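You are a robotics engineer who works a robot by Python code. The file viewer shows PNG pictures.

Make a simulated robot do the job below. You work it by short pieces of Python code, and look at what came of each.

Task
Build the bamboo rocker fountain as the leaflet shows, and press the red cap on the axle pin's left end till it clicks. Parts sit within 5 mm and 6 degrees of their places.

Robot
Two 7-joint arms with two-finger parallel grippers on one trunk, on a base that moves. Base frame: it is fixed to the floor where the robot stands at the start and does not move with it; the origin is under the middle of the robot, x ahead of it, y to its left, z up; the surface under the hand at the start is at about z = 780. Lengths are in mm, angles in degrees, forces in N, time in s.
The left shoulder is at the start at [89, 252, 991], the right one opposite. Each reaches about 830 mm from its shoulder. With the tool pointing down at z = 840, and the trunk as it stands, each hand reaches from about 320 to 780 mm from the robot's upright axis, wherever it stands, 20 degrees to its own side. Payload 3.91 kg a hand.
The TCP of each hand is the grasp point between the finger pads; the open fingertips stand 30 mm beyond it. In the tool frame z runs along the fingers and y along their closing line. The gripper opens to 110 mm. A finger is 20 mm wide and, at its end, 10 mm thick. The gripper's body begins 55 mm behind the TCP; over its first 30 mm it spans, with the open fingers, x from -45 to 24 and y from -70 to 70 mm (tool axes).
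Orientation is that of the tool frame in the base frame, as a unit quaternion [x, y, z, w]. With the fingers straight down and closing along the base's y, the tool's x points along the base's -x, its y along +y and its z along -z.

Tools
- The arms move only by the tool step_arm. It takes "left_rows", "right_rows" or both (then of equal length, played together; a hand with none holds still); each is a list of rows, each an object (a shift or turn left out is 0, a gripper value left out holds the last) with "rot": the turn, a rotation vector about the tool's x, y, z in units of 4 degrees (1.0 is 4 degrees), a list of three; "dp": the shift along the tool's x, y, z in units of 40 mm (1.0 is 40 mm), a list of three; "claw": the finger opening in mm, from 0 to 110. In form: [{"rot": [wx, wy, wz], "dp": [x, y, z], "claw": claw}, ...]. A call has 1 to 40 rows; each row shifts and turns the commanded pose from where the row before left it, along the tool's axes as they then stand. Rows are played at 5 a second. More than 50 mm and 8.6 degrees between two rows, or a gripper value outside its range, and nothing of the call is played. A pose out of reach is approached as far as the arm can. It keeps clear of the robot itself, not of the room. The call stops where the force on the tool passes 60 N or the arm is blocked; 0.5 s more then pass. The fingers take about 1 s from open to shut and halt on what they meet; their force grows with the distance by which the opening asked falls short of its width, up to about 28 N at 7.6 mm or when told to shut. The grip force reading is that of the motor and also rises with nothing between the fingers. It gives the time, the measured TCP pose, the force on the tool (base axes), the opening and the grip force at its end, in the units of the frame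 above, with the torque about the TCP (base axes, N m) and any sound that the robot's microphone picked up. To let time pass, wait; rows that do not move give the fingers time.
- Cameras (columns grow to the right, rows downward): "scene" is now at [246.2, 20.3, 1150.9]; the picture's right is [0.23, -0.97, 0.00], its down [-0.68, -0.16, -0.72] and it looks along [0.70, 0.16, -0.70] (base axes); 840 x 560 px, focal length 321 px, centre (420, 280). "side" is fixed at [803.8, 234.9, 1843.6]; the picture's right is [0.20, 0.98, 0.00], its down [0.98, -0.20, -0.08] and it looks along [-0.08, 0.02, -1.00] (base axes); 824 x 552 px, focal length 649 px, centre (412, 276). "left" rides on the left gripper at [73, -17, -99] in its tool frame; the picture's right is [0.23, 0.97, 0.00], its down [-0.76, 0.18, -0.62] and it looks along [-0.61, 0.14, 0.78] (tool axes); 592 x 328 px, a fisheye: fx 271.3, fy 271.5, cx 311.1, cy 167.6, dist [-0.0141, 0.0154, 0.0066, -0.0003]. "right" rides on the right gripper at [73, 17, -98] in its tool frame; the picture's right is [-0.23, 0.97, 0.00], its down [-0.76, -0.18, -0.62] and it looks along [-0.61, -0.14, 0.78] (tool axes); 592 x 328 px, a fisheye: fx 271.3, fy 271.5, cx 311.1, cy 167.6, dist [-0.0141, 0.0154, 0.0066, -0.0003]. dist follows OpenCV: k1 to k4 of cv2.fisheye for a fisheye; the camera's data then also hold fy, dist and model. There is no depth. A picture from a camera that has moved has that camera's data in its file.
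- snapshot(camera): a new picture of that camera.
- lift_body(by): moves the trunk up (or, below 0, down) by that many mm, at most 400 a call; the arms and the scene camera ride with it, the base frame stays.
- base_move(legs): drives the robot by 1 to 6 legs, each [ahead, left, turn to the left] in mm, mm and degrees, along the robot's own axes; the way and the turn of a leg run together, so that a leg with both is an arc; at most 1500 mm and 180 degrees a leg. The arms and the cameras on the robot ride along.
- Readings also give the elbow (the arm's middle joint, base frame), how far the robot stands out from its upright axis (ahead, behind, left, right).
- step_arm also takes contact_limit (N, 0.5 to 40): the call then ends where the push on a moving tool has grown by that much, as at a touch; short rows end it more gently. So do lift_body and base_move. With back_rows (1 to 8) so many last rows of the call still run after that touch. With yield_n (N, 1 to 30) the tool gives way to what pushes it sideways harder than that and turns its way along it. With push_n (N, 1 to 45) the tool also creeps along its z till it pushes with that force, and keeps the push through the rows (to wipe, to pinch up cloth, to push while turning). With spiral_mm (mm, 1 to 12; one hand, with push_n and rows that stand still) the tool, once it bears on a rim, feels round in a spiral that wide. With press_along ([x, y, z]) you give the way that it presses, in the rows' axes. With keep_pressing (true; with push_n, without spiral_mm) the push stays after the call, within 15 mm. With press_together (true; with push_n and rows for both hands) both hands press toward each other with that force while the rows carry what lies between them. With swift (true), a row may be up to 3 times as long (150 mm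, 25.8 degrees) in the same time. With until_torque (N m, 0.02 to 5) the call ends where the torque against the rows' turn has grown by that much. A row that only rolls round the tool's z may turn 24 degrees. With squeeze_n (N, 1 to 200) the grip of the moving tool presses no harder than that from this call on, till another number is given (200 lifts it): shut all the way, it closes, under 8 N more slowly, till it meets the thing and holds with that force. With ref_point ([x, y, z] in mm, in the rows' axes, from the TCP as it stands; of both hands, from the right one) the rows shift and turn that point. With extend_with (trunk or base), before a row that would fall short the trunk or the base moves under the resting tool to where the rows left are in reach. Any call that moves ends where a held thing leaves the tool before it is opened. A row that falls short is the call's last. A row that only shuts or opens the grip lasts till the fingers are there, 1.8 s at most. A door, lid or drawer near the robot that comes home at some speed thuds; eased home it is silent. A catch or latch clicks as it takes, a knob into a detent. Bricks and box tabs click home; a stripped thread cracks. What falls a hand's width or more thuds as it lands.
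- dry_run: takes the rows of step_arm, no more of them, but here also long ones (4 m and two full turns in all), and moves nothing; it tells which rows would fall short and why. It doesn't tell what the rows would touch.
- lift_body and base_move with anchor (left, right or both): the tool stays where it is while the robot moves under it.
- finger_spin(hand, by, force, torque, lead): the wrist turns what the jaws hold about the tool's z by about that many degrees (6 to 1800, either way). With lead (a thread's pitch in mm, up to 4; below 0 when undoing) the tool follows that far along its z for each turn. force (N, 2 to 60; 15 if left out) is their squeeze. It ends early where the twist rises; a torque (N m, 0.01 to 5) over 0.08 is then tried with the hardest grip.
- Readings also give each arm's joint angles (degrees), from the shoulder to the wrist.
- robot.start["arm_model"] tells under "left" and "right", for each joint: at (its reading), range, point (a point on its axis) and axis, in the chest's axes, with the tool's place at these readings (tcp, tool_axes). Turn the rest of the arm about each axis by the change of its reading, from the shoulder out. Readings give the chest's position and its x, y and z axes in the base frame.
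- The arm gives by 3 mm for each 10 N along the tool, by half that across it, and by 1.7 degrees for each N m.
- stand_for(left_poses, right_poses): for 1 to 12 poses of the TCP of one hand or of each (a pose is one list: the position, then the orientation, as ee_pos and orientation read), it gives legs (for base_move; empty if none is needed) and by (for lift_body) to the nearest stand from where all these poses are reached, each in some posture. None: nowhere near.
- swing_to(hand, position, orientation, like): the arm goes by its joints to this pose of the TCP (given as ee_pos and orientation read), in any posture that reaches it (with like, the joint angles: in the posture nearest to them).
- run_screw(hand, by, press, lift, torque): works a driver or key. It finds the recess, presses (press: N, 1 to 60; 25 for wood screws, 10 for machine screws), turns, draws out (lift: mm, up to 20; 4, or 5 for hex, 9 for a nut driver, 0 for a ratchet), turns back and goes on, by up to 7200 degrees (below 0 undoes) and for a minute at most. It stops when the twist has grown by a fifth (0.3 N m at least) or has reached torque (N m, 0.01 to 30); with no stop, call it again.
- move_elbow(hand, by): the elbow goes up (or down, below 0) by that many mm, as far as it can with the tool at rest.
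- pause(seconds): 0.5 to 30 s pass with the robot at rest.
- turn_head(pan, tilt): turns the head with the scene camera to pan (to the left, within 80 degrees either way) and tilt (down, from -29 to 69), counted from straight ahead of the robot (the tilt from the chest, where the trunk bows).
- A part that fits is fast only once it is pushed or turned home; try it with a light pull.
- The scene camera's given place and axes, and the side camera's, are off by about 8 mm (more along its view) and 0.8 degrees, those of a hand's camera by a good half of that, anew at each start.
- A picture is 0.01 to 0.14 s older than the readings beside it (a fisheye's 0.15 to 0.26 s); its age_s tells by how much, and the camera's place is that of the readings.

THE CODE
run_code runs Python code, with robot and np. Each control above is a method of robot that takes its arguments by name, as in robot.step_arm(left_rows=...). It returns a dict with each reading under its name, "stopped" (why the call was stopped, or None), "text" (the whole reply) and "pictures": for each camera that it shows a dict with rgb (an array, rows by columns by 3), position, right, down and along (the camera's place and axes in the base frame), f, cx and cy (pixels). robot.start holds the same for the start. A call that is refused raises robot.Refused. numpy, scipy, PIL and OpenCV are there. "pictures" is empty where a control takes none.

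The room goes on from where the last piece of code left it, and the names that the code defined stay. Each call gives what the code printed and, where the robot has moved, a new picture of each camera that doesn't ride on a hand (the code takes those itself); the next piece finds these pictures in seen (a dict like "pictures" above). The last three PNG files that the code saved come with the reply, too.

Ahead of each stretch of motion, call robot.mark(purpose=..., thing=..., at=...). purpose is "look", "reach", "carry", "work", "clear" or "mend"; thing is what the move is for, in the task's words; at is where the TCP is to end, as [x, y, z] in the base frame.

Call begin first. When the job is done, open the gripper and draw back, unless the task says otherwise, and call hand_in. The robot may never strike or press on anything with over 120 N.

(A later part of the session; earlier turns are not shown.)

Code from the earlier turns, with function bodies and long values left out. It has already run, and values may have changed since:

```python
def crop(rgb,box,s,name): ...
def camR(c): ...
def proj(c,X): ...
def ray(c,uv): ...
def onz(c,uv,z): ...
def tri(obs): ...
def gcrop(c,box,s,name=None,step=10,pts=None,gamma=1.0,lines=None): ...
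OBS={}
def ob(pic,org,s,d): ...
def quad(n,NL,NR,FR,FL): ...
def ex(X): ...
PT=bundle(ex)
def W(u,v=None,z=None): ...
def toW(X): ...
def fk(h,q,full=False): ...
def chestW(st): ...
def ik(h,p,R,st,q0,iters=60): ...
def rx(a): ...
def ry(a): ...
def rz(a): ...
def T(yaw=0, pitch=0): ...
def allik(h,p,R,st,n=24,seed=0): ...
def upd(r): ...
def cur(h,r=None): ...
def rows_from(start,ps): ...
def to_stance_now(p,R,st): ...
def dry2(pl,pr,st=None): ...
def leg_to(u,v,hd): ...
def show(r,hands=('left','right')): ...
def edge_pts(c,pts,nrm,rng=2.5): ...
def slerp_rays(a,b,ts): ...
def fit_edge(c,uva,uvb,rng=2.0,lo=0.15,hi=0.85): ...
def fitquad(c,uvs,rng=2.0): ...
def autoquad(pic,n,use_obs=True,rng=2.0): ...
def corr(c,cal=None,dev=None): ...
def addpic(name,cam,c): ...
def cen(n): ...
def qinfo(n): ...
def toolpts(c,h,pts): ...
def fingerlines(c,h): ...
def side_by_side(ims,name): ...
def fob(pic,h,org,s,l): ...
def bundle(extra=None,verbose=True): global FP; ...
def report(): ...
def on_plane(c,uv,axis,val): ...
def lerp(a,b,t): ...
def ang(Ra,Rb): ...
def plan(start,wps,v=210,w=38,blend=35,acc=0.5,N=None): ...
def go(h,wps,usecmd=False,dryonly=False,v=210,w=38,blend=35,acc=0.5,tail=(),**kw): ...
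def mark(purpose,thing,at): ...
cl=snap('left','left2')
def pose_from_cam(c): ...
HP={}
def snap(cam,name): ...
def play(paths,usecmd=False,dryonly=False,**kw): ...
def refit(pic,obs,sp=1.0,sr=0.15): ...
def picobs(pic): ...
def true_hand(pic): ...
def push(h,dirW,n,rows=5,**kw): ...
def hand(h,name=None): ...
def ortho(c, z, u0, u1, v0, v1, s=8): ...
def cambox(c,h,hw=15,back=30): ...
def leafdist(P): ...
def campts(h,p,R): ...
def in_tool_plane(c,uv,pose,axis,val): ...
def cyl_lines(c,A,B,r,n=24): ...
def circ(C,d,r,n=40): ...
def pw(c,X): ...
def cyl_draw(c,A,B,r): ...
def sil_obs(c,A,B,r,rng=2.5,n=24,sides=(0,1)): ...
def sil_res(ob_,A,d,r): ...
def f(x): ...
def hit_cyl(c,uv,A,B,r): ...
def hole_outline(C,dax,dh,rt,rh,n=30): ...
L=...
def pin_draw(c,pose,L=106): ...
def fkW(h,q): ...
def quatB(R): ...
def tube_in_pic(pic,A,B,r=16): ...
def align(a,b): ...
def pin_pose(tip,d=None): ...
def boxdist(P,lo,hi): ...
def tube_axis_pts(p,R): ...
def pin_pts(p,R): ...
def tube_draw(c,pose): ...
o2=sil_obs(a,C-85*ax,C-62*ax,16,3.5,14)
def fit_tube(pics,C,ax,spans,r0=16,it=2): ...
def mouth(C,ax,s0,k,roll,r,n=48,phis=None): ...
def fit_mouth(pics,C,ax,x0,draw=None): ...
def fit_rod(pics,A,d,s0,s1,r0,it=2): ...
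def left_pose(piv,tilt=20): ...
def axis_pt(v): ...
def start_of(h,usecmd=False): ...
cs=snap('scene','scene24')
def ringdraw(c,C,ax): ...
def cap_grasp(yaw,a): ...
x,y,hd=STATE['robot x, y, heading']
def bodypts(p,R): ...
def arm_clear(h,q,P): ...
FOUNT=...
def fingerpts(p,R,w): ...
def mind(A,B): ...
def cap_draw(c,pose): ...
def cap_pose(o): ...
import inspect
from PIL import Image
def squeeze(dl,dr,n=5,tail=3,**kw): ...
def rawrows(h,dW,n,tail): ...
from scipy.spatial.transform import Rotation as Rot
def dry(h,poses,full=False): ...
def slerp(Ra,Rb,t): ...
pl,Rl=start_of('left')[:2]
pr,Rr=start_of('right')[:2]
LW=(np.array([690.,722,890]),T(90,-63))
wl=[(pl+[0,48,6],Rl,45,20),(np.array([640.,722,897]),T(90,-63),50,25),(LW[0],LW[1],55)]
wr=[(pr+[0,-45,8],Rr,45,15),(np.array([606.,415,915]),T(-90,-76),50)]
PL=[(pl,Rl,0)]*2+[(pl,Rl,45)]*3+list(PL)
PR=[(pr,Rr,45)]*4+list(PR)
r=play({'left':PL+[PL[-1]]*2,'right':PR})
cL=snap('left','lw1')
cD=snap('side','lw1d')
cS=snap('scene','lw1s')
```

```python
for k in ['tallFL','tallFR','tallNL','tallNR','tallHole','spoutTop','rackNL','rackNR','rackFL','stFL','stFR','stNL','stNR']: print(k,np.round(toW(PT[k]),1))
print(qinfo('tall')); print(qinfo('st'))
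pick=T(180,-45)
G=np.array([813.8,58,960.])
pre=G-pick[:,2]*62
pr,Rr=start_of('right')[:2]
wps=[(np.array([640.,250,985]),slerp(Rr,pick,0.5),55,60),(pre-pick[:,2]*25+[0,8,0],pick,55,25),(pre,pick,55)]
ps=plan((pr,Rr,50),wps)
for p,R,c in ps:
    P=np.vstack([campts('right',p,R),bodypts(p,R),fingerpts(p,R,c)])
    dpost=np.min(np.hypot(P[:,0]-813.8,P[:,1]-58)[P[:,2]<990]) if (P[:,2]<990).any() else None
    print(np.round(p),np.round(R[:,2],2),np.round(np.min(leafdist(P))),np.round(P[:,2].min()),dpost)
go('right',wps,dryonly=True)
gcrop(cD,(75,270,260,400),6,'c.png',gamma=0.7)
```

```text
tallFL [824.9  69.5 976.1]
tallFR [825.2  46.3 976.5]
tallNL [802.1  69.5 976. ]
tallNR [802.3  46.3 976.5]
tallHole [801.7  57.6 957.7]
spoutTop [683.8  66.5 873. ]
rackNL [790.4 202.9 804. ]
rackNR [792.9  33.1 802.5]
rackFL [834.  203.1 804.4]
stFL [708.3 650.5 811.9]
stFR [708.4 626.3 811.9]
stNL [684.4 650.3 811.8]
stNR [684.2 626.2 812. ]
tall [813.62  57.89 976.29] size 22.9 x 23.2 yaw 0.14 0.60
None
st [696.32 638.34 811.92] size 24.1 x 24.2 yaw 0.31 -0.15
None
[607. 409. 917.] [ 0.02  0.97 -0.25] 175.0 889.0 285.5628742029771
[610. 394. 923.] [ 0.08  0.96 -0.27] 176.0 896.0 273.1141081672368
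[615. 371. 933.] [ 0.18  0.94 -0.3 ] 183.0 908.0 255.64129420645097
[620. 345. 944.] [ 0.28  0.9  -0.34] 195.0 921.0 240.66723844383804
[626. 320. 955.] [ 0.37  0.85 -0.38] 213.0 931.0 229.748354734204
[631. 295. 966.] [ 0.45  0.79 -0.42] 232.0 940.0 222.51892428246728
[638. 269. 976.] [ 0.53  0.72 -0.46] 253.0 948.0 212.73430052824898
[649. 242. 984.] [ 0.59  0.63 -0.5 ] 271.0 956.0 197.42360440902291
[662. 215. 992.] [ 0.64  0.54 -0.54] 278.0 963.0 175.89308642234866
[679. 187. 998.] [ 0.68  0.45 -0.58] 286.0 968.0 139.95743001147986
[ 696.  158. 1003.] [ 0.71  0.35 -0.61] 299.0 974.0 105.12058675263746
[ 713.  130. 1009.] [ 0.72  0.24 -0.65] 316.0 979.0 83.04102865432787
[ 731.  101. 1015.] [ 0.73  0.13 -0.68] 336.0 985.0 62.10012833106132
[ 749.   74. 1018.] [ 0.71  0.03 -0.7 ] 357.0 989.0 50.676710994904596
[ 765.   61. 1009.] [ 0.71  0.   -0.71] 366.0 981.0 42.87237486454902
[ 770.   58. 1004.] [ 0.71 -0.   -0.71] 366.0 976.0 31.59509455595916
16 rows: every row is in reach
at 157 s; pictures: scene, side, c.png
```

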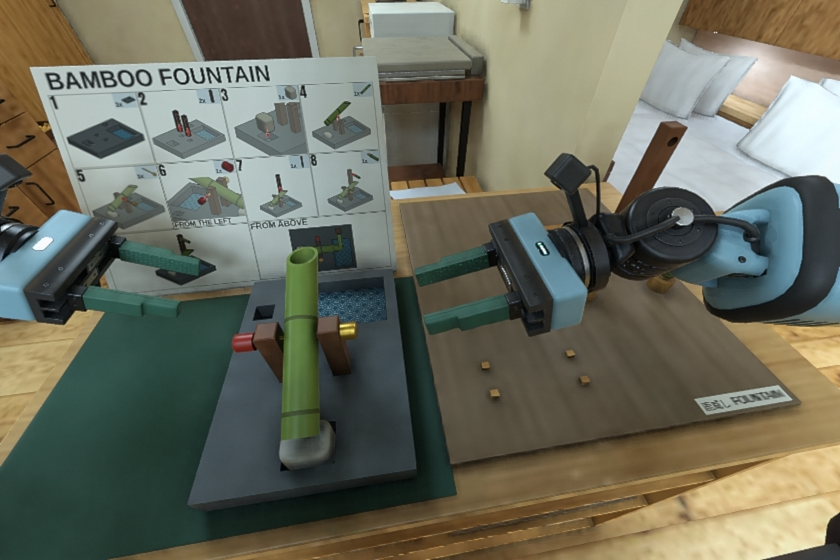

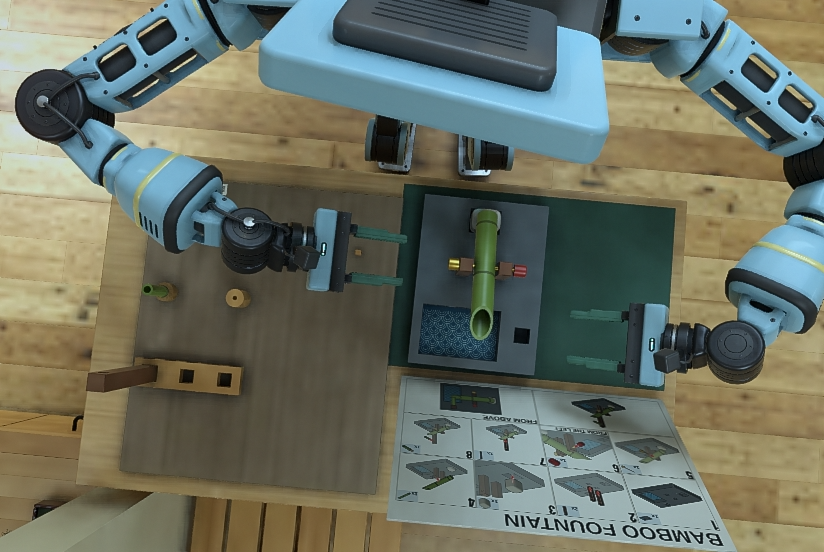

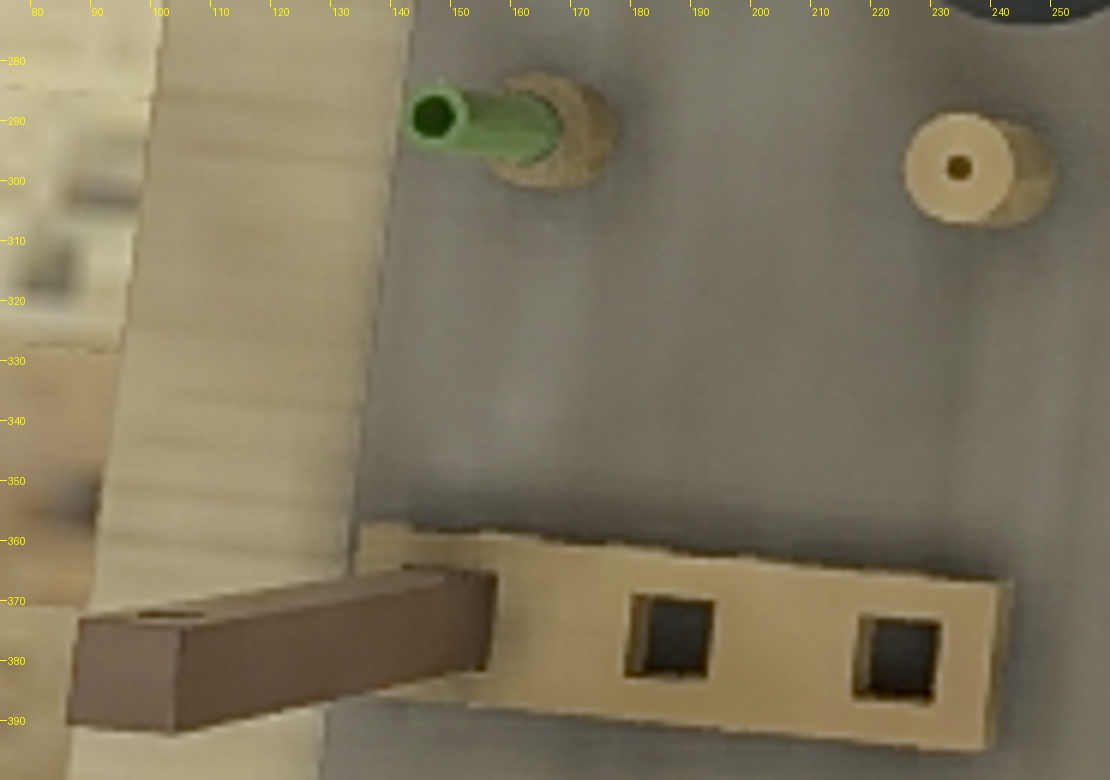

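```python
mark('reach','tall post',G)
r=go('right',wps,tail=[None]*3)
cR=snap('right','tp1'); cS=snap('scene','tp1s'); cD=snap('side','tp1d')
c=corr(cR)
pts=np.array([pw(c,toW(PT[k]))[0] for k in ['tallFL','tallFR','tallNR','tallNL','tallHole','spoutTop','rackNL','rackNR','rackFL']]); print(pts)
Image.fromarray(cR['rgb']).resize((1184,656),Image.LANCZOS).save('a.png')
gcrop(cR,(230,40,380,200),6,'b.png',gamma=0.7,pts=pts)
```

```text
right n 19 at [ 771.45   57.98 1004.39] err [ 1.49 -0.02  0.55] rot [-0.04 -0.24  0.23] reading-cam [-0.72 -0.53 -0.09]
t 161.0 stopped: None
right W [ 770.73   57.45 1004.3 ] z [0.709, 0.004, -0.705] y [0.005, -1.0, -0.0] F [-0.5  1.1 -0.6] Tq [-0.04  0.03 -0.02] w 54.5 gf 0.0 
   q [149.9, 74.4, -92.2, 104.3, -102.9, 70.0, 33.6] elbow [ 376.  -79. 1037.]
   right joints allow a turn about the tool's z of [140.0, -200.0]
[[290.71  74.94]
 [328.39  65.84]
 [335.89 100.77]
 [296.32 109.7 ]
 [320.95 115.13]
 [344.21 267.29]
 [228.26 182.76]
 [359.73 156.5 ]
 [224.27 150.23]]
at 161 s; pictures: scene, side, a.png, b.png
```

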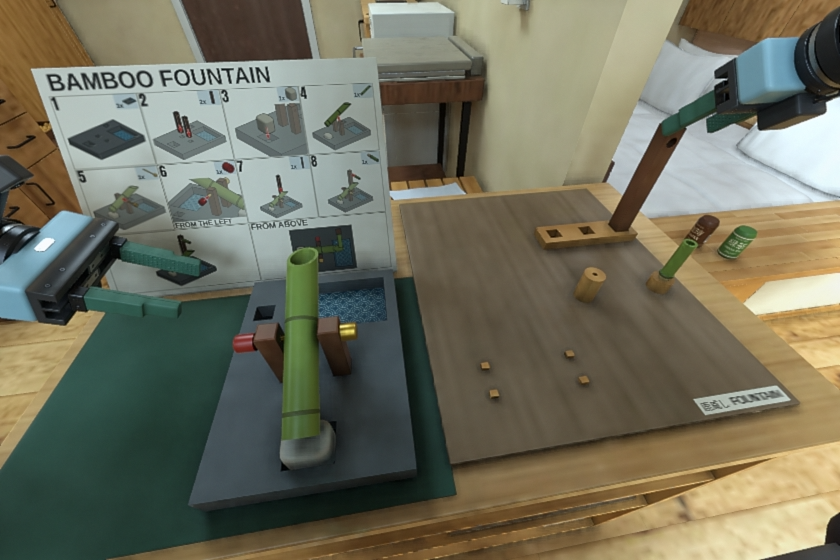

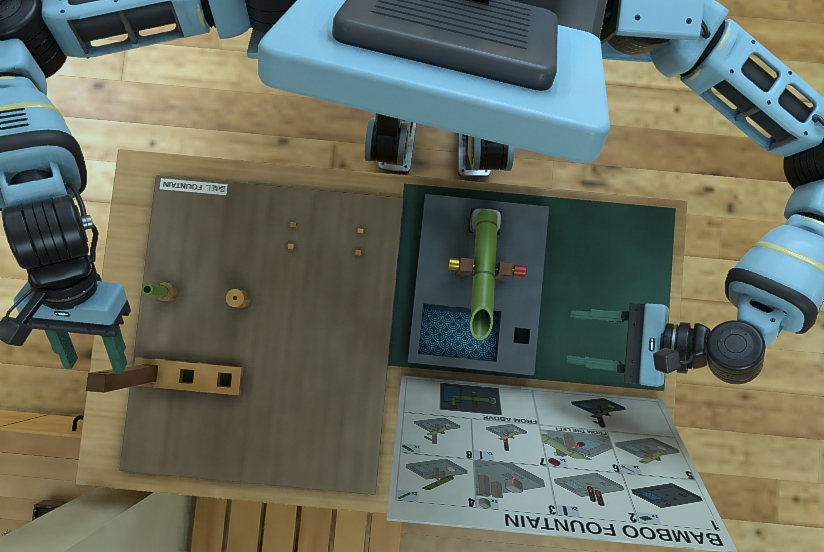

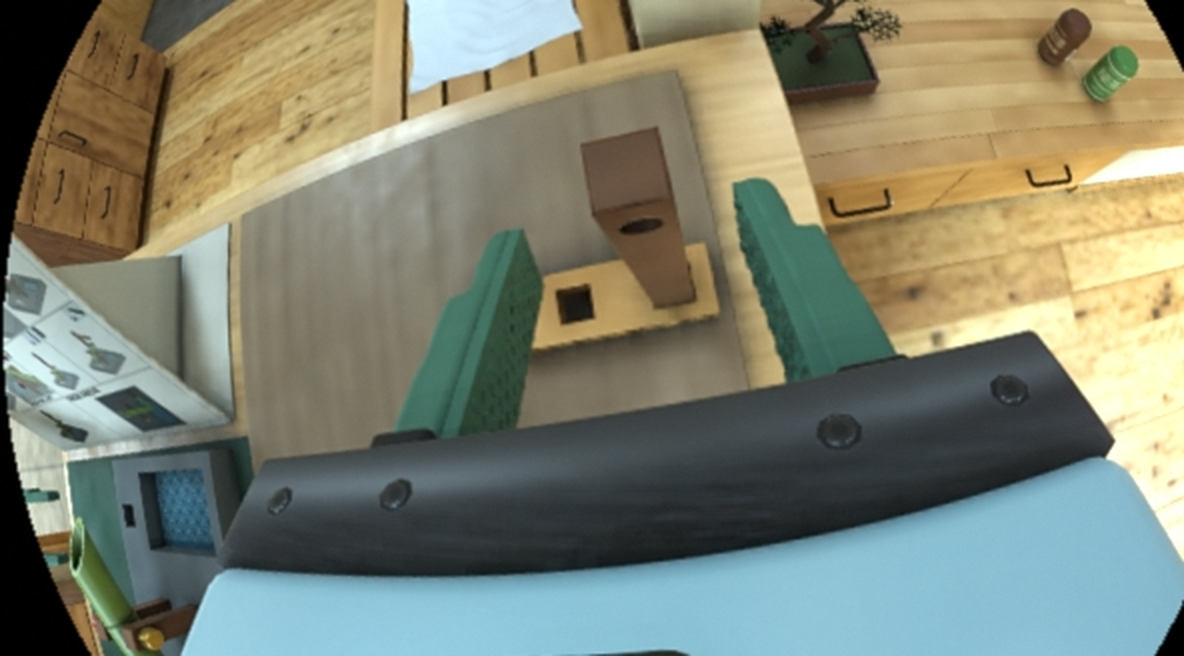

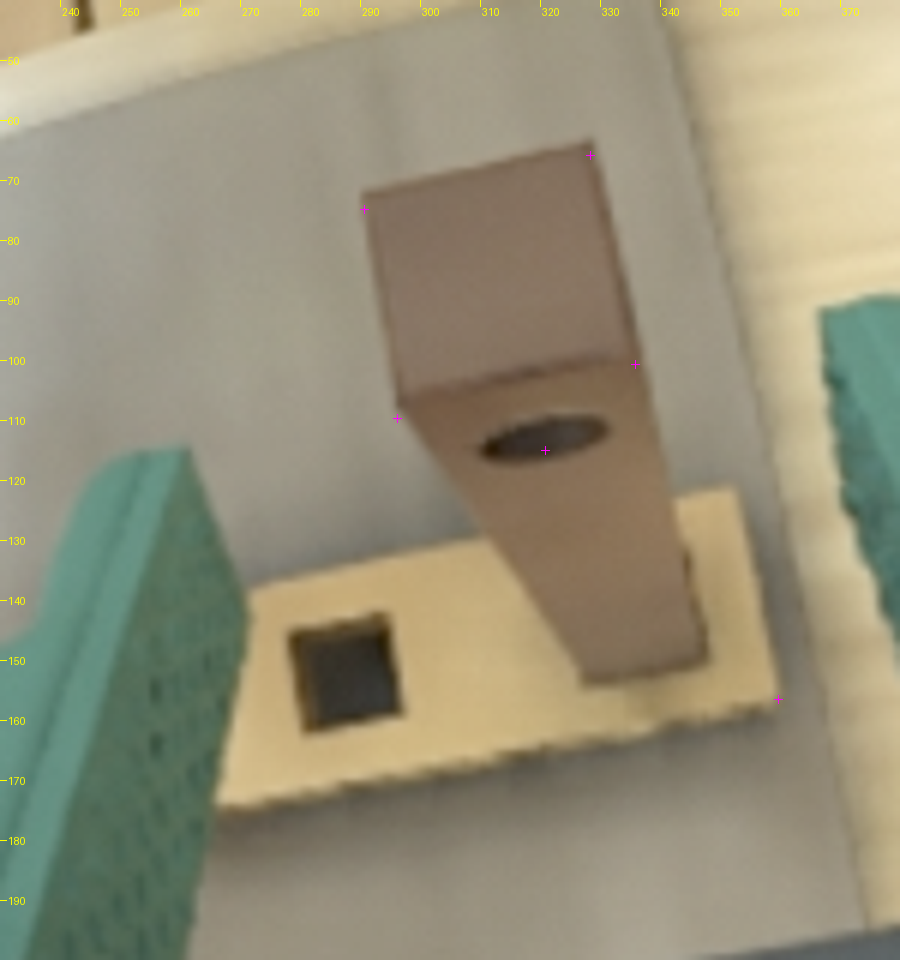

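```python
ob('tp1',(230,40),6,{'tallFL':(362,192),'tallFR':(592,141),'tallNR':(638,352),'tallNL':(399,404),'tallHole':(544,439),'rackNR':(778,700)})
refit('tp1',picobs('tp1'),1.0,0.2)
th=true_hand('tp1'); print(th[0], HP['right'][0], np.degrees(Rot.from_matrix(th[1]@pick.T).as_rotvec()))
off=HP['right'][0]-th[0]
Gc=np.array([813.6,57.9,960.])+off; print(Gc)
r=go('right',[(Gc,pick,42)],v=90,tail=[0,0,0,0])
show(r,('right',))
cR=snap('right','tp2'); cS=snap('scene','tp2s'); cD=snap('side','tp2d')
gcrop(cR,(230,60,400,230),6,'b.png',gamma=0.7)
gcrop(cS,(590,70,760,260),5,'a.png',gamma=0.7)
```

```text
tp1 dev W [-1.04  0.67 -2.05] rot [ 0.17  0.11 -0.19] rms px 0.2591114399199071
[ 770.73   58.37 1002.35] [ 771.45   57.98 1004.39] [-0.2  -0.41  0.38]
[814.32  57.51 962.04]
right n 10 at [814.43  58.57 961.46] err [ 0.11  1.06 -0.58] rot [-0.02  0.   -0.21] reading-cam [ 0.39 -1.06 -0.26]
t 163.6 stopped: None
right W [814.83  57.5  961.2 ] z [0.707, -0.004, -0.707] y [-0.004, -1.0, 0.001] F [-0.6  0.2 -0.2] Tq [ 0.02 -0.02  0.  ] w 23.6 gf 27.6 
   q [143.6, 69.9, -93.8, 97.6, -105.9, 62.8, 33.6] elbow [ 405.  -64. 1029.]
   right joints allow a turn about the tool's z of [140.0, -200.0]
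t 163.6 stopped: None
right W [814.83  57.5  961.2 ] z [0.707, -0.004, -0.707] y [-0.004, -1.0, 0.001] F [-0.6  0.2 -0.2] Tq [ 0.02 -0.02  0.  ] w 23.6 gf 27.6 
   q [143.6, 69.9, -93.8, 97.6, -105.9, 62.8, 33.6] elbow [ 405.  -64. 1029.]
   right joints allow a turn about the tool's z of [140.0, -200.0]
at 164 s; pictures: scene, side, b.png, a.png
```

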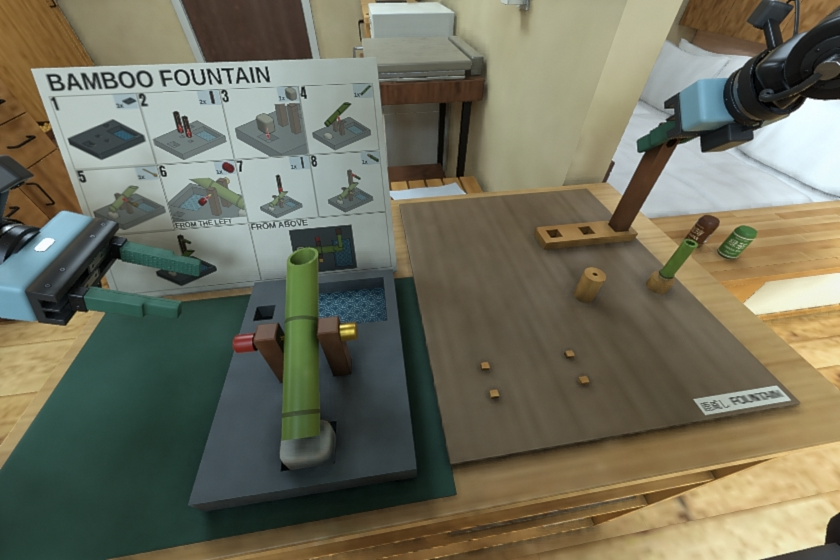

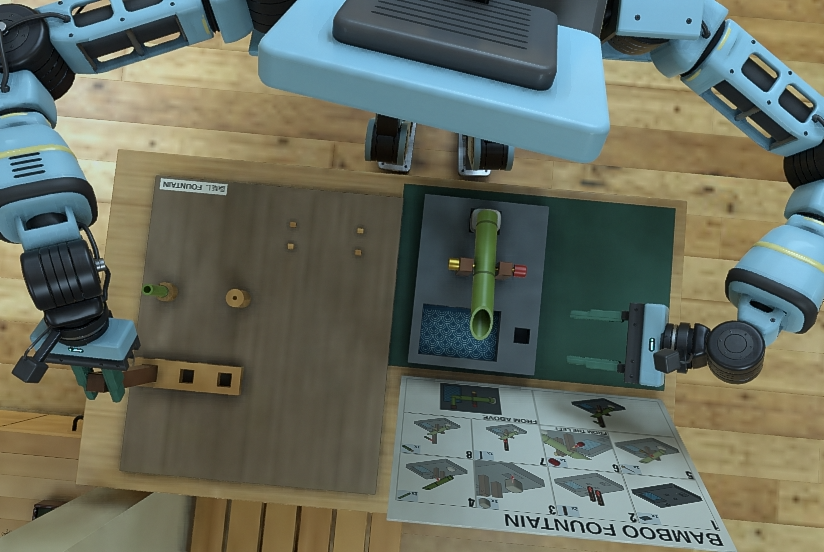

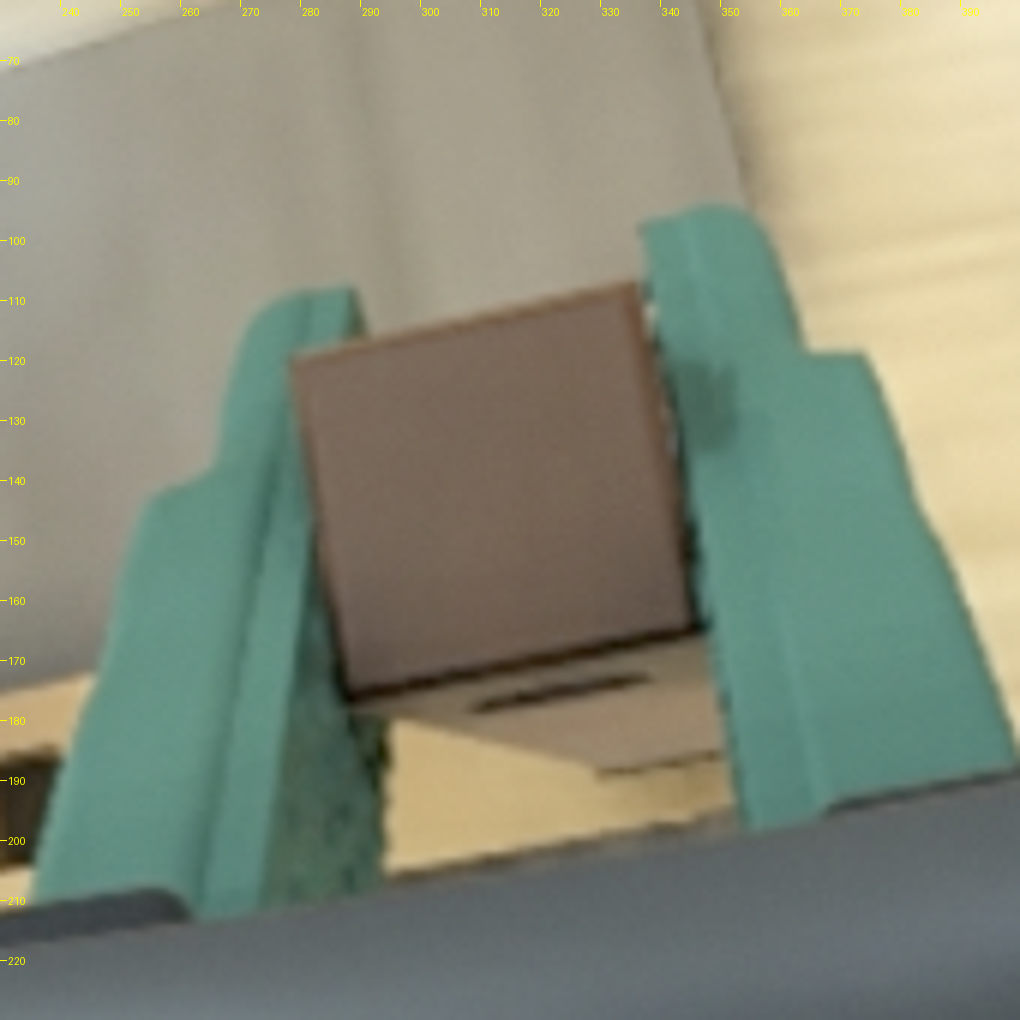

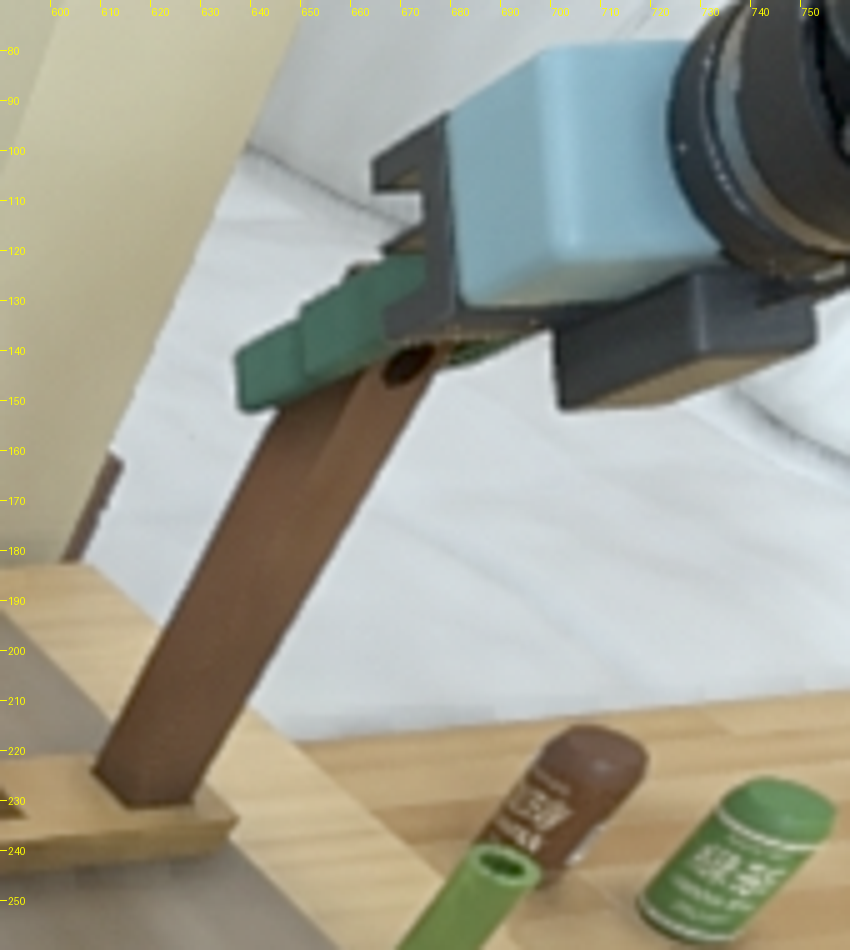

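```python
PT['tallNLb']=W(802.2,69.5,804.0)
ob('tp2',(230,60),6,{'tallFL':(289,355),'tallFR':(638,279),'tallNR':(706,631),'tallNL':(344,707)})
refit('tp2',picobs('tp2'),1.5,0.2)
c=corr(cR); print(pw(c,[802.2,69.5,804]))
th=true_hand('tp2'); print(th[0], HP['right'][0], np.degrees(Rot.from_matrix(th[1]@pick.T).as_rotvec()))
p_,R_=th
TP_TOP=R_.T@(np.array([813.62,57.89,976.3])-p_); TP_R=R_.T@rz(0.37) if callable(rz) else None
TP_FOOT=R_.T@(np.array([813.62,57.89,787.3])-p_)
print(TP_TOP,TP_FOOT,TP_R)
def tp_pose(foot):
    R=rz(90.08)@TP_R.T
    return np.array(foot,float)-R@TP_FOOT,R
H=tp_pose([696.3,638.3,820]); print(H, np.degrees(Rot.from_matrix(H[1]@T(-90,-45).T).as_rotvec()))
def tp_pts(p,R):
    o=p+R@TP_FOOT; M=R@TP_R
    return np.array([o+M@np.array([a,b,z]) for a in(-11.5,11.5) for b in (-11.5,11.5) for z in np.linspace(0,189,10)])
pr,Rr=start_of('right')[:2]
wps=[(pr+[0,0,40],Rr,0,14),(np.array([790.,130,1050]),slerp(Rr,H[1],0.15),0,50),(np.array([725.,400,1118]),slerp(Rr,H[1],0.72),0,70),(H[0]+[0,-8,128],H[1],0,30),(H[0]+[0,0,40],H[1],0,20),(H[0],H[1],0)]
ps=plan((pr,Rr,0),wps)
pl,Rl=HP['left']; LP=np.vstack([campts('left',pl,Rl),bodypts(pl,Rl),fingerpts(pl,Rl,55)])
for p,R,cw in ps:
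    P=np.vstack([campts('right',p,R),bodypts(p,R),fingerpts(p,R,23)]); Q=tp_pts(p,R)
    print(np.round(p),'foot',np.round(p+R@TP_FOOT),'tilt %.1f'%np.degrees(np.arccos((R@TP_R)[2,2])),'leaf',np.round(np.min(leafdist(np.vstack([P,Q])))),'fount',np.round(mind(P,FOUNT)),np.round(mind(Q,FOUNT)),'left',np.round(mind(np.vstack([P,Q]),LP)))
go('right',wps,dryonly=True)
print(FOUNT.shape, FOUNT.max(0))
```

```text
tp2 dev W [-0.36 -0.21 -3.51] rot [-0.07  0.05 -0.13] rms px 0.3510573488714232
[[330.63 187.79]]
[813.92  58.3  957.92] [814.43  58.57 961.46] [-0.07  0.06 -0.08]
[ 12.77   0.43 -13.23] [-120.73    0.19  120.56] [[ 0.71 -0.    0.71]
 [-0.01 -1.    0.  ]
 [ 0.71 -0.01 -0.71]]
(array([695.9 , 638.6 , 990.62]), array([[ 0.  ,  1.  ,  0.01],
       [ 0.71, -0.01,  0.71],
       [ 0.71,  0.  , -0.71]])) [-0.06 -0.07 -0.37]
[814.  59. 970.] foot [814.  58. 799.] tilt 0.1 leaf 357.0 fount 444.0 492.0 left 587.0
[814.  59. 994.] foot [814.  59. 823.] tilt 0.1 leaf 361.0 fount 449.0 491.0 left 592.0
[ 805.   85. 1020.] foot [805.  85. 849.] tilt 0.1 leaf 348.0 fount 434.0 464.0 left 577.0
[ 794.  119. 1040.] foot [794. 119. 870.] tilt 0.1 leaf 319.0 fount 413.0 430.0 left 557.0
[ 784.  156. 1056.] foot [784. 156. 885.] tilt 0.1 leaf 287.0 fount 392.0 391.0 left 526.0
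[ 774.  195. 1066.] foot [774. 195. 896.] tilt 0.1 leaf 251.0 fount 358.0 350.0 left 485.0
[ 765.  234. 1076.] foot [765. 234. 906.] tilt 0.1 leaf 217.0 fount 324.0 309.0 left 445.0
[ 756.  273. 1086.] foot [756. 272. 915.] tilt 0.0 leaf 187.0 fount 292.0 268.0 left 406.0
[ 746.  312. 1096.] foot [746. 311. 925.] tilt 0.0 leaf 162.0 fount 264.0 228.0 left 368.0
[ 737.  351. 1105.] foot [737. 351. 935.] tilt 0.0 leaf 142.0 fount 239.0 188.0 left 330.0
[ 729.  391. 1113.] foot [729. 390. 942.] tilt 0.0 leaf 125.0 fount 217.0 149.0 left 292.0
[ 722.  431. 1117.] foot [722. 431. 946.] tilt 0.0 leaf 120.0 fount 198.0 111.0 left 254.0
[ 716.  472. 1118.] foot [716. 472. 948.] tilt 0.0 leaf 124.0 fount 182.0 73.0 left 216.0
[ 711.  513. 1118.] foot [711. 513. 948.] tilt 0.0 leaf 129.0 fount 173.0 43.0 left 178.0
[ 706.  554. 1118.] foot [706. 554. 948.] tilt 0.0 leaf 133.0 fount 170.0 34.0 left 142.0
[ 700.  595. 1119.] foot [701. 595. 948.] tilt 0.0 leaf 138.0 fount 174.0 33.0 left 108.0
[ 696.  630. 1103.] foot [697. 630. 932.] tilt 0.0 leaf 134.0 fount 169.0 42.0 left 70.0
code98:23: RuntimeWarning: invalid value encountered in arccos
  print(np.round(p),'foot',np.round(p+R@TP_FOOT),'tilt %.1f'%np.degrees(np.arccos((R@TP_R)[2,2])),'leaf',np.round(np.min(leafdist(np.vstack([P,Q])))),'fount',np.round(mind(P,FOUNT)),np.round(mind(Q,FOUNT)),'left',np.round(mind(np.vstack([P,Q]),LP)))
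[ 696.  636. 1062.] foot [696. 635. 891.] tilt nan leaf 114.0 fount 136.0 44.0 left 47.0
[ 696.  638. 1023.] foot [696. 638. 852.] tilt nan leaf 94.0 fount 107.0 47.0 left 45.0
[696. 639. 999.] foot [696. 638. 828.] tilt nan leaf 82.0 fount 90.0 47.0 left 45.0
[696. 639. 991.] foot [696. 638. 820.] tilt nan leaf 78.0 fount 82.0 48.0 left 44.0
21 rows: every row is in reach
(165, 3) [708.8  620.   921.85]
at 164 s; pictures: scene, side
```

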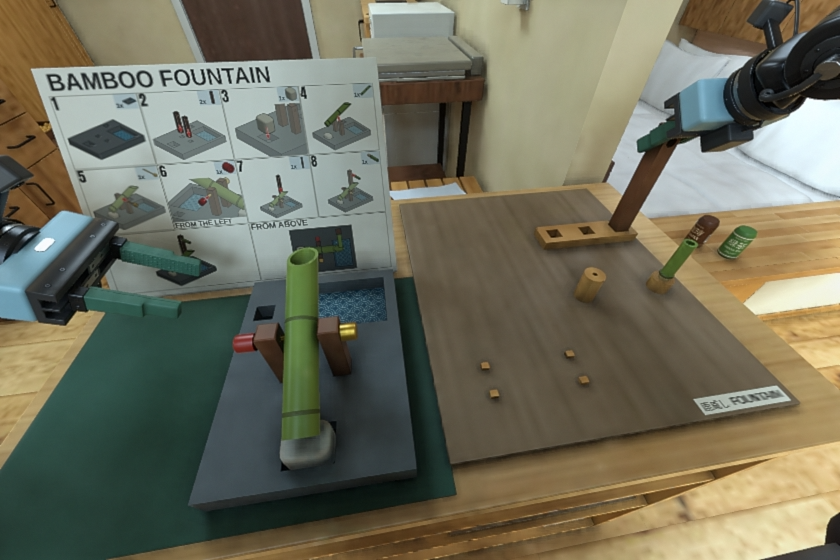

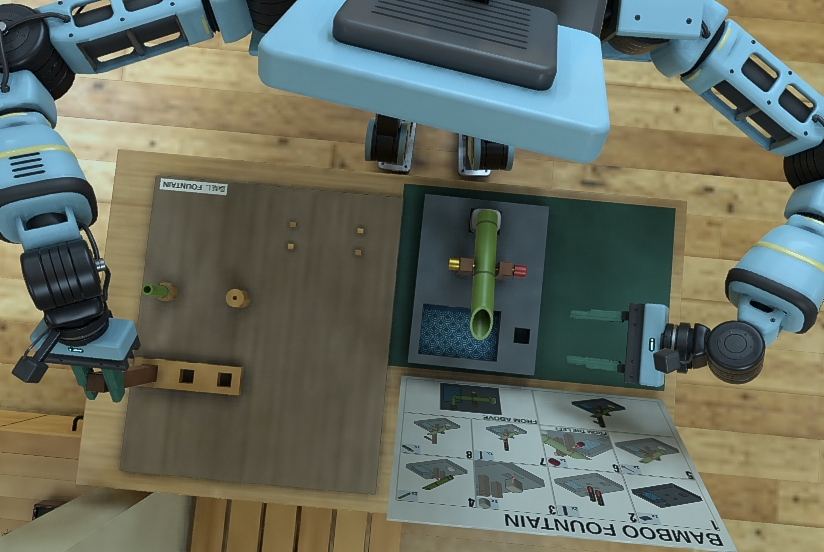

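```python
TP_FOOT=R_.T@(np.array([813.62,57.89,784.3])-p_)
H=tp_pose([696.3,638.3,821]); print(H[0])
wps=[(pr+[0,0,50],Rr,0,16),(np.array([790.,130,1056]),slerp(Rr,H[1],0.15),0,50),(np.array([725.,400,1122]),slerp(Rr,H[1],0.72),0,70),(H[0]+[0,-6,129],H[1],0,28),(H[0]+[0,0,40],H[1],0,20),(H[0],H[1],0)]
go('right',wps,dryonly=True,v=190,acc=0.7)
mark('carry','tall post',H[0]-[0,0,29])
r=go('right',wps,v=190,acc=0.7,tail=[None]*3)
cL=snap('left','tp3l'); cR=snap('right','tp3'); cS=snap('scene','tp3s'); cD=snap('side','tp3d')
gcrop(cL,(245,50,345,150),10,'a.png',gamma=0.6)
gcrop(cS,(220,250,300,335),11,'b.png',gamma=0.6)
gcrop(cR,(230,60,400,230),6,'c.png',gamma=0.7)
```

```text
[695.9  638.6  994.62]
24 rows: every row is in reach
right n 27 at [693.95 639.04 995.84] err [-1.94  0.44  1.23] rot [ 0.12  0.03 -0.19] reading-cam [ 1.6  -0.57  1.06]
t 169.1 stopped: None
right W [695.55 638.47 996.9 ] z [0.006, 0.706, -0.708] y [1.0, -0.009, 0.0] F [ 0.1  0.1 -0.6] Tq [-0.02  0.02 -0.02] w 23.6 gf 28.0 
   q [136.4, 8.4, -80.2, 79.8, -69.9, 59.1, -16.5] elbow [ 587.  222. 1057.]
   right joints allow a turn about the tool's z of [230.0, -150.0]
at 169 s; pictures: scene, side, a.png, b.png, c.png
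```

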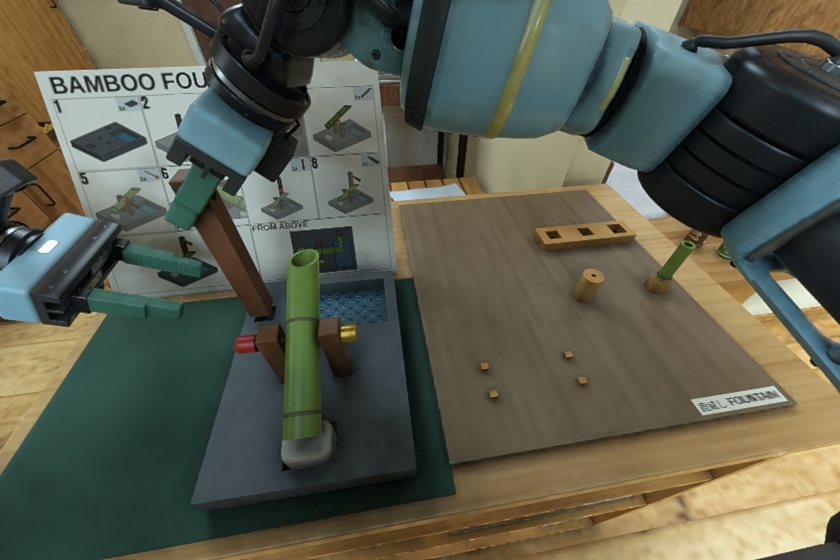

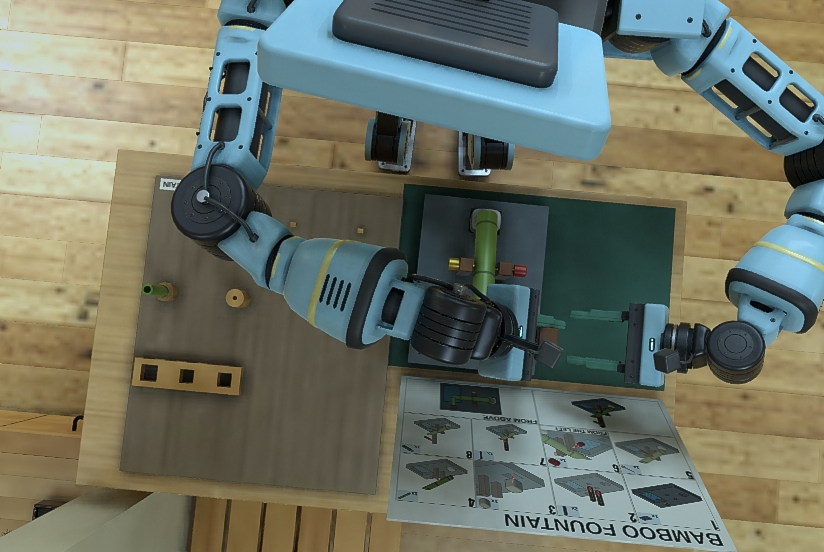

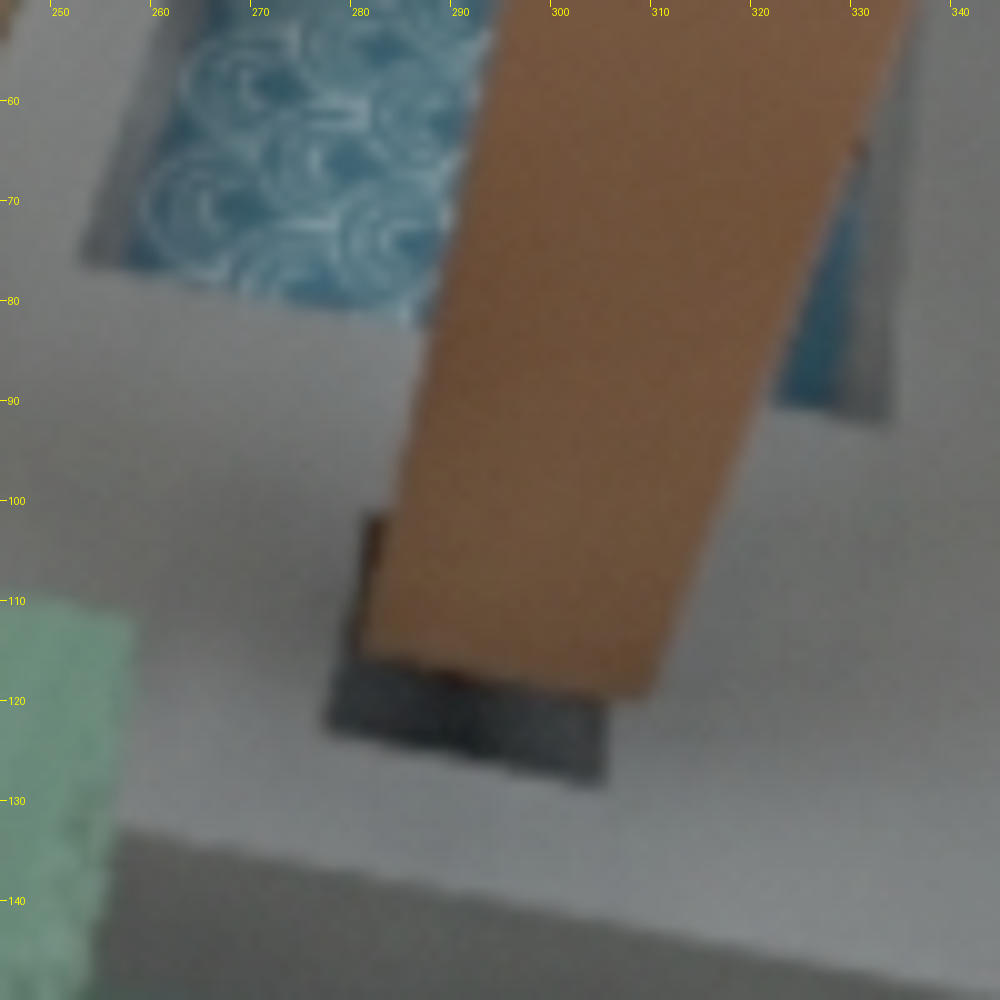

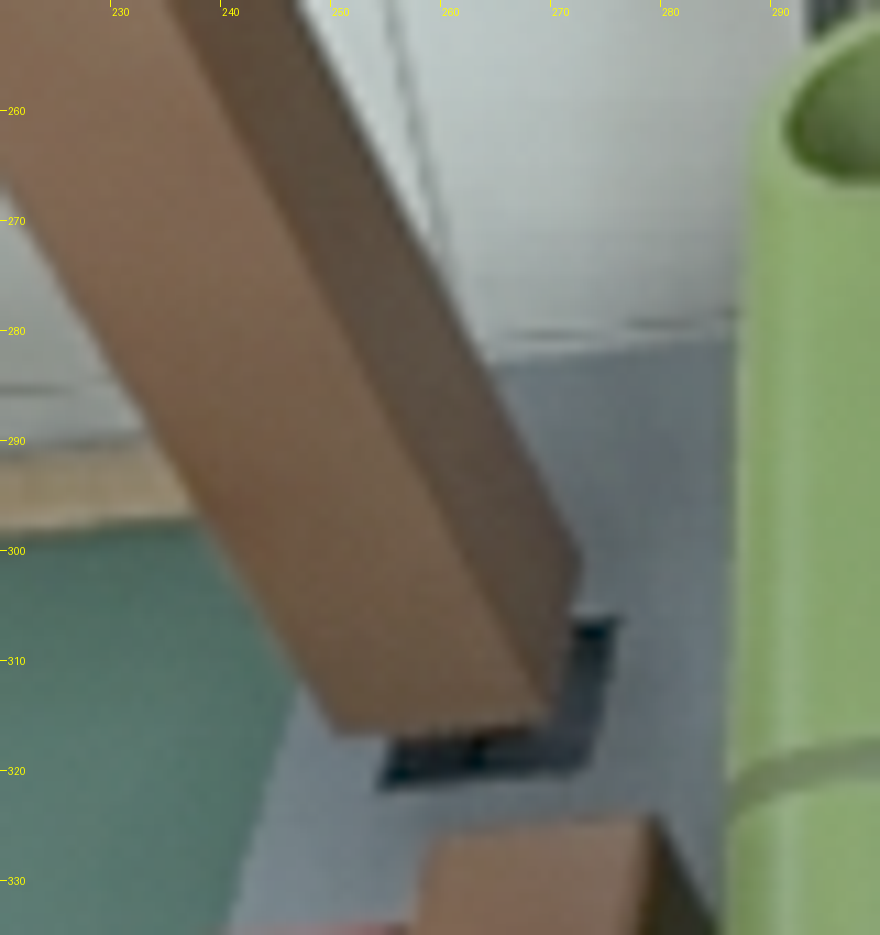

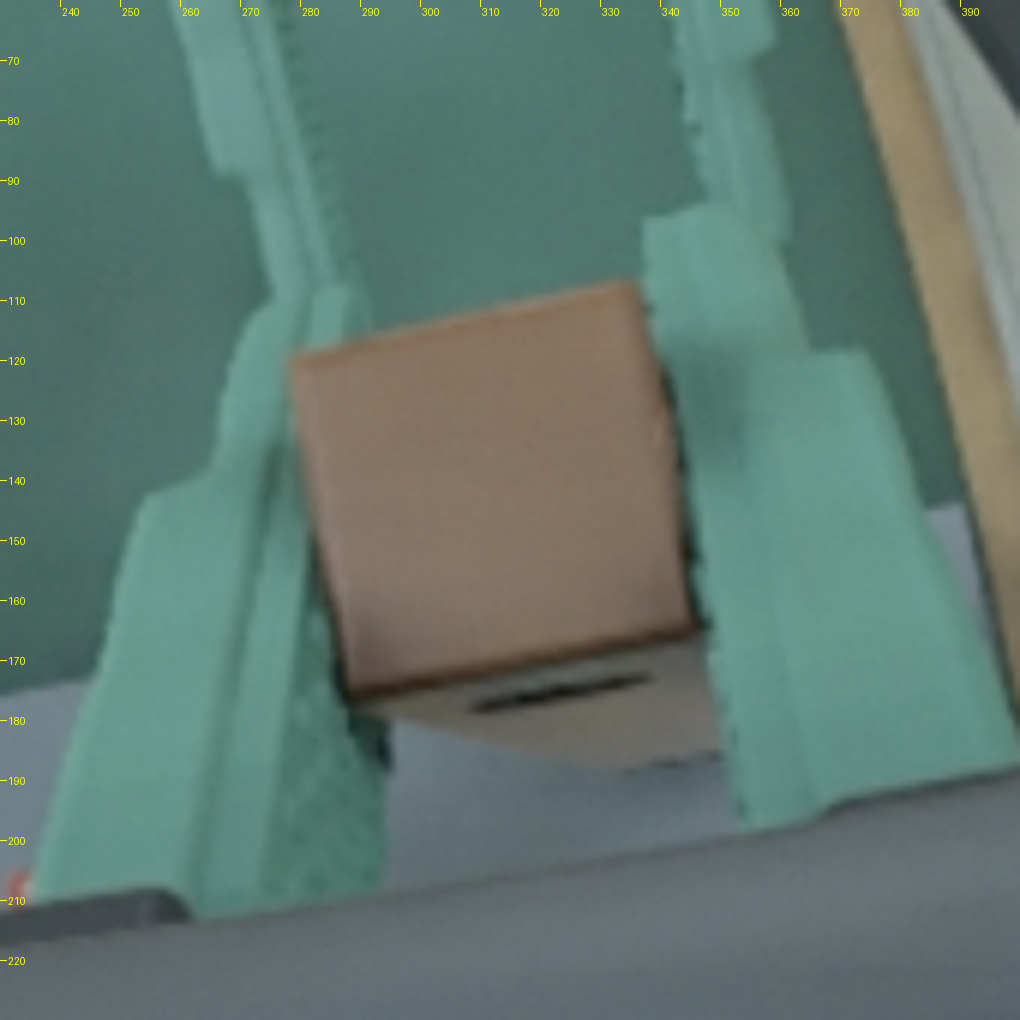

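```python
from scipy.optimize import least_squares
ob('tp3l',(245,50),10,{'stFL':(322,732),'stNL':(606,787),'stFR':(364,510),'pondFL':(80,266),'pondNL':(892,427)})
ob('tp3s',(220,250),11,{'stNL':(376,791),'stNR':(590,772),'stFR':(622,617)})
autoquad('tp3s','pond') if False else None
refit('tp3l',picobs('tp3l'),1.0,0.2); refit('tp3s',picobs('tp3s'),1.5,0.25)
print(OBS['tp3l'])
def px(org,s,xy): return np.array(org)+np.array(xy)/s-0.5*(1-1/s)*0
o1=np.array(OBS['tp3l']['stFL'])-px((245,50),10,(322,732)); print('convention offset',o1)
cl=corr(cL); cs=corr(cS)
def fitpost(ptsobs,lines,x0,size=None,prior=None):
    def model(x):
        M=Rot.from_rotvec(np.radians(x[3:6])).as_matrix(); h=x[6]/2
        C={'FL':(h,h),'FR':(h,-h),'NL':(-h,h),'NR':(-h,-h)}
        return lambda k,z: x[:3]+M@np.array([*C[k],z])
    def f(x):
        m=model(x); res=[]
        for c,k,z,uv in ptsobs: res+=list(pw(c,m(k,z))[0]-uv)
        for c,k,uv in lines:
            zz=np.linspace(0,190,96); P=pw(c,np.array([m(k,z) for z in zz]))
            i=np.argmin(np.linalg.norm(P-uv,axis=1)); i=min(max(i,0),len(zz)-2); t=P[i+1]-P[i]; t/=np.linalg.norm(t)
            res.append(t[0]*(uv-P[i])[1]-t[1]*(uv-P[i])[0])
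        res+=[x[3]/1.0,x[4]/1.0,x[5]/1.0]
        return np.array(res)
    s=least_squares(f,x0); return s.x,s.fun
L=lambda xy: px((245,50),10,xy)+o1
o2=np.array(OBS['tp3s']['stNL'])-px((220,250),11,(376,791))
S=lambda xy: px((220,250),11,xy)+o2
x,fun=fitpost([(cl,'FL',0,L((361,655))),(cl,'NL',0,L((651,700))),(cs,'NL',0,S((335,736))),(cs,'NR',0,S((548,724))),(cs,'FR',0,S((583,568)))],
  [(cl,'FL',L((502,0))),(cl,'NL',L((918,0))),(cs,'NL',S((0,190))),(cs,'FR',S((297,0))),(cs,'NR',S((165,0)))],np.array([696,638,822,0,0,0,23.]))
print(x,fun)
p,R=HP['right']; print('model foot',p+R@TP_FOOT, np.degrees(Rot.from_matrix(R@TP_R@rz(-90)).as_rotvec()))
def wire(x,z1=120):
    M=Rot.from_rotvec(np.radians(x[3:6])).as_matrix(); h=x[6]/2
    C=[(h,h),(h,-h),(-h,-h),(-h,h)]; out=[]
    for a,b in C: out.append(np.array([x[:3]+M@np.array([a,b,z]) for z in np.linspace(0,z1,12)]))
    out.append(np.array([x[:3]+M@np.array([a,b,0]) for a,b in C+C[:1]]))
    return out
sq=np.array([toW(PT[k]) for k in ['stFL','stFR','stNR','stNL','stFL']])
gcrop(cL,(245,20,345,140),9,'a.png',gamma=0.6,lines=[pw(cl,w) for w in wire(x)+[sq]])
gcrop(cS,(160,165,300,335),6,'b.png',gamma=0.6,lines=[pw(cs,w) for w in wire(x,189)+[sq]])
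```

```text
tp3l dev W [-0.47 -0.23 -0.66] rot [-0.04 -0.    0.03] rms px 0.3858592591892852
tp3s dev W [ 0.05  0.04 -0.07] rot [ 0.02  0.   -0.06] rms px 0.16354478068222505
Traceback (most recent call last):
  File "code100", line 6, in <module>
    print(OBS['tp3l'])
          ~~~^^^^^^^^
KeyError: 'tp3l'
at 169 s; pictures: none, as the robot has not moved
```

```python
def px(org,s,xy): return np.array(org)+np.array(xy)/s
o1=np.array(picobs('tp3l')['stFL'])-px((245,50),10,(322,732)); o2=np.array(picobs('tp3s')['stNL'])-px((220,250),11,(376,791)); print('convention offset',o1,o2)
cl=corr(cL); cs=corr(cS)
def fitpost(ptsobs,lines,x0):
    def model(x):
        M=Rot.from_rotvec(np.radians(x[3:6])).as_matrix(); h=x[6]/2
        C={'FL':(h,h),'FR':(h,-h),'NL':(-h,h),'NR':(-h,-h)}
        return lambda k,z: x[:3]+M@np.array([*C[k],z])
    def f(x):
        m=model(x); res=[]
        for c,k,z,uv in ptsobs: res+=list(pw(c,m(k,z))[0]-uv)
        for c,k,uv in lines:
            zz=np.linspace(0,190,39); P=pw(c,np.array([m(k,z) for z in zz]))
            i=np.argmin(np.linalg.norm(P-uv,axis=1)); i=min(max(i,0),len(zz)-2); t=P[i+1]-P[i]; t/=np.linalg.norm(t)
            res.append(t[0]*(uv-P[i])[1]-t[1]*(uv-P[i])[0])
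        res+=[x[3]/1.0,x[4]/1.0,x[5]/1.0]
        return np.array(res)
    s=least_squares(f,x0); return s.x,s.fun
L=lambda xy: px((245,50),10,xy)+o1
S=lambda xy: px((220,250),11,xy)+o2
x,fun=fitpost([(cl,'FL',0,L((361,655))),(cl,'NL',0,L((651,700))),(cs,'NL',0,S((335,736))),(cs,'NR',0,S((548,724))),(cs,'FR',0,S((583,568)))],
  [(cl,'FL',L((502,0))),(cl,'NL',L((918,0))),(cs,'NL',S((0,190))),(cs,'FR',S((297,0))),(cs,'NR',S((165,0)))],np.array([696,638,822,0,0,0,23.]))
print(x,fun)
p,R=HP['right']; print('model foot',p+R@TP_FOOT, np.degrees(Rot.from_matrix(R@TP_R@rz(-90)).as_rotvec()))
def wire(x,z1=120):
    M=Rot.from_rotvec(np.radians(x[3:6])).as_matrix(); h=x[6]/2
    C=[(h,h),(h,-h),(-h,-h),(-h,h)]; out=[]
    for a,b in C: out.append(np.array([x[:3]+M@np.array([a,b,z]) for z in np.linspace(0,z1,12)]))
    out.append(np.array([x[:3]+M@np.array([a,b,0]) for a,b in C+C[:1]]))
    return out
sq=np.array([toW(PT[k]) for k in ['stFL','stFR','stNR','stNL','stFL']])
gcrop(cL,(245,20,345,140),9,'a.png',gamma=0.6,lines=[pw(cl,w) for w in wire(x)+[sq]])
gcrop(cS,(160,165,300,335),6,'b.png',gamma=0.6,lines=[pw(cs,w) for w in wire(x,189)+[sq]])
```

```text
convention offset [0. 0.] [0. 0.]
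[694.45 638.36 824.38   0.1   -0.05   0.06  23.77] [ 0.49 -0.34 -0.1   0.79  0.05  0.43  0.1  -0.6   0.1  -0.46 -0.21  0.34  0.18 -0.39  0.18  0.1  -0.05  0.06]
model foot [694.28 639.1  822.23] [ 0.12  0.03 -0.11]
at 169 s; pictures: a.png, b.png
```

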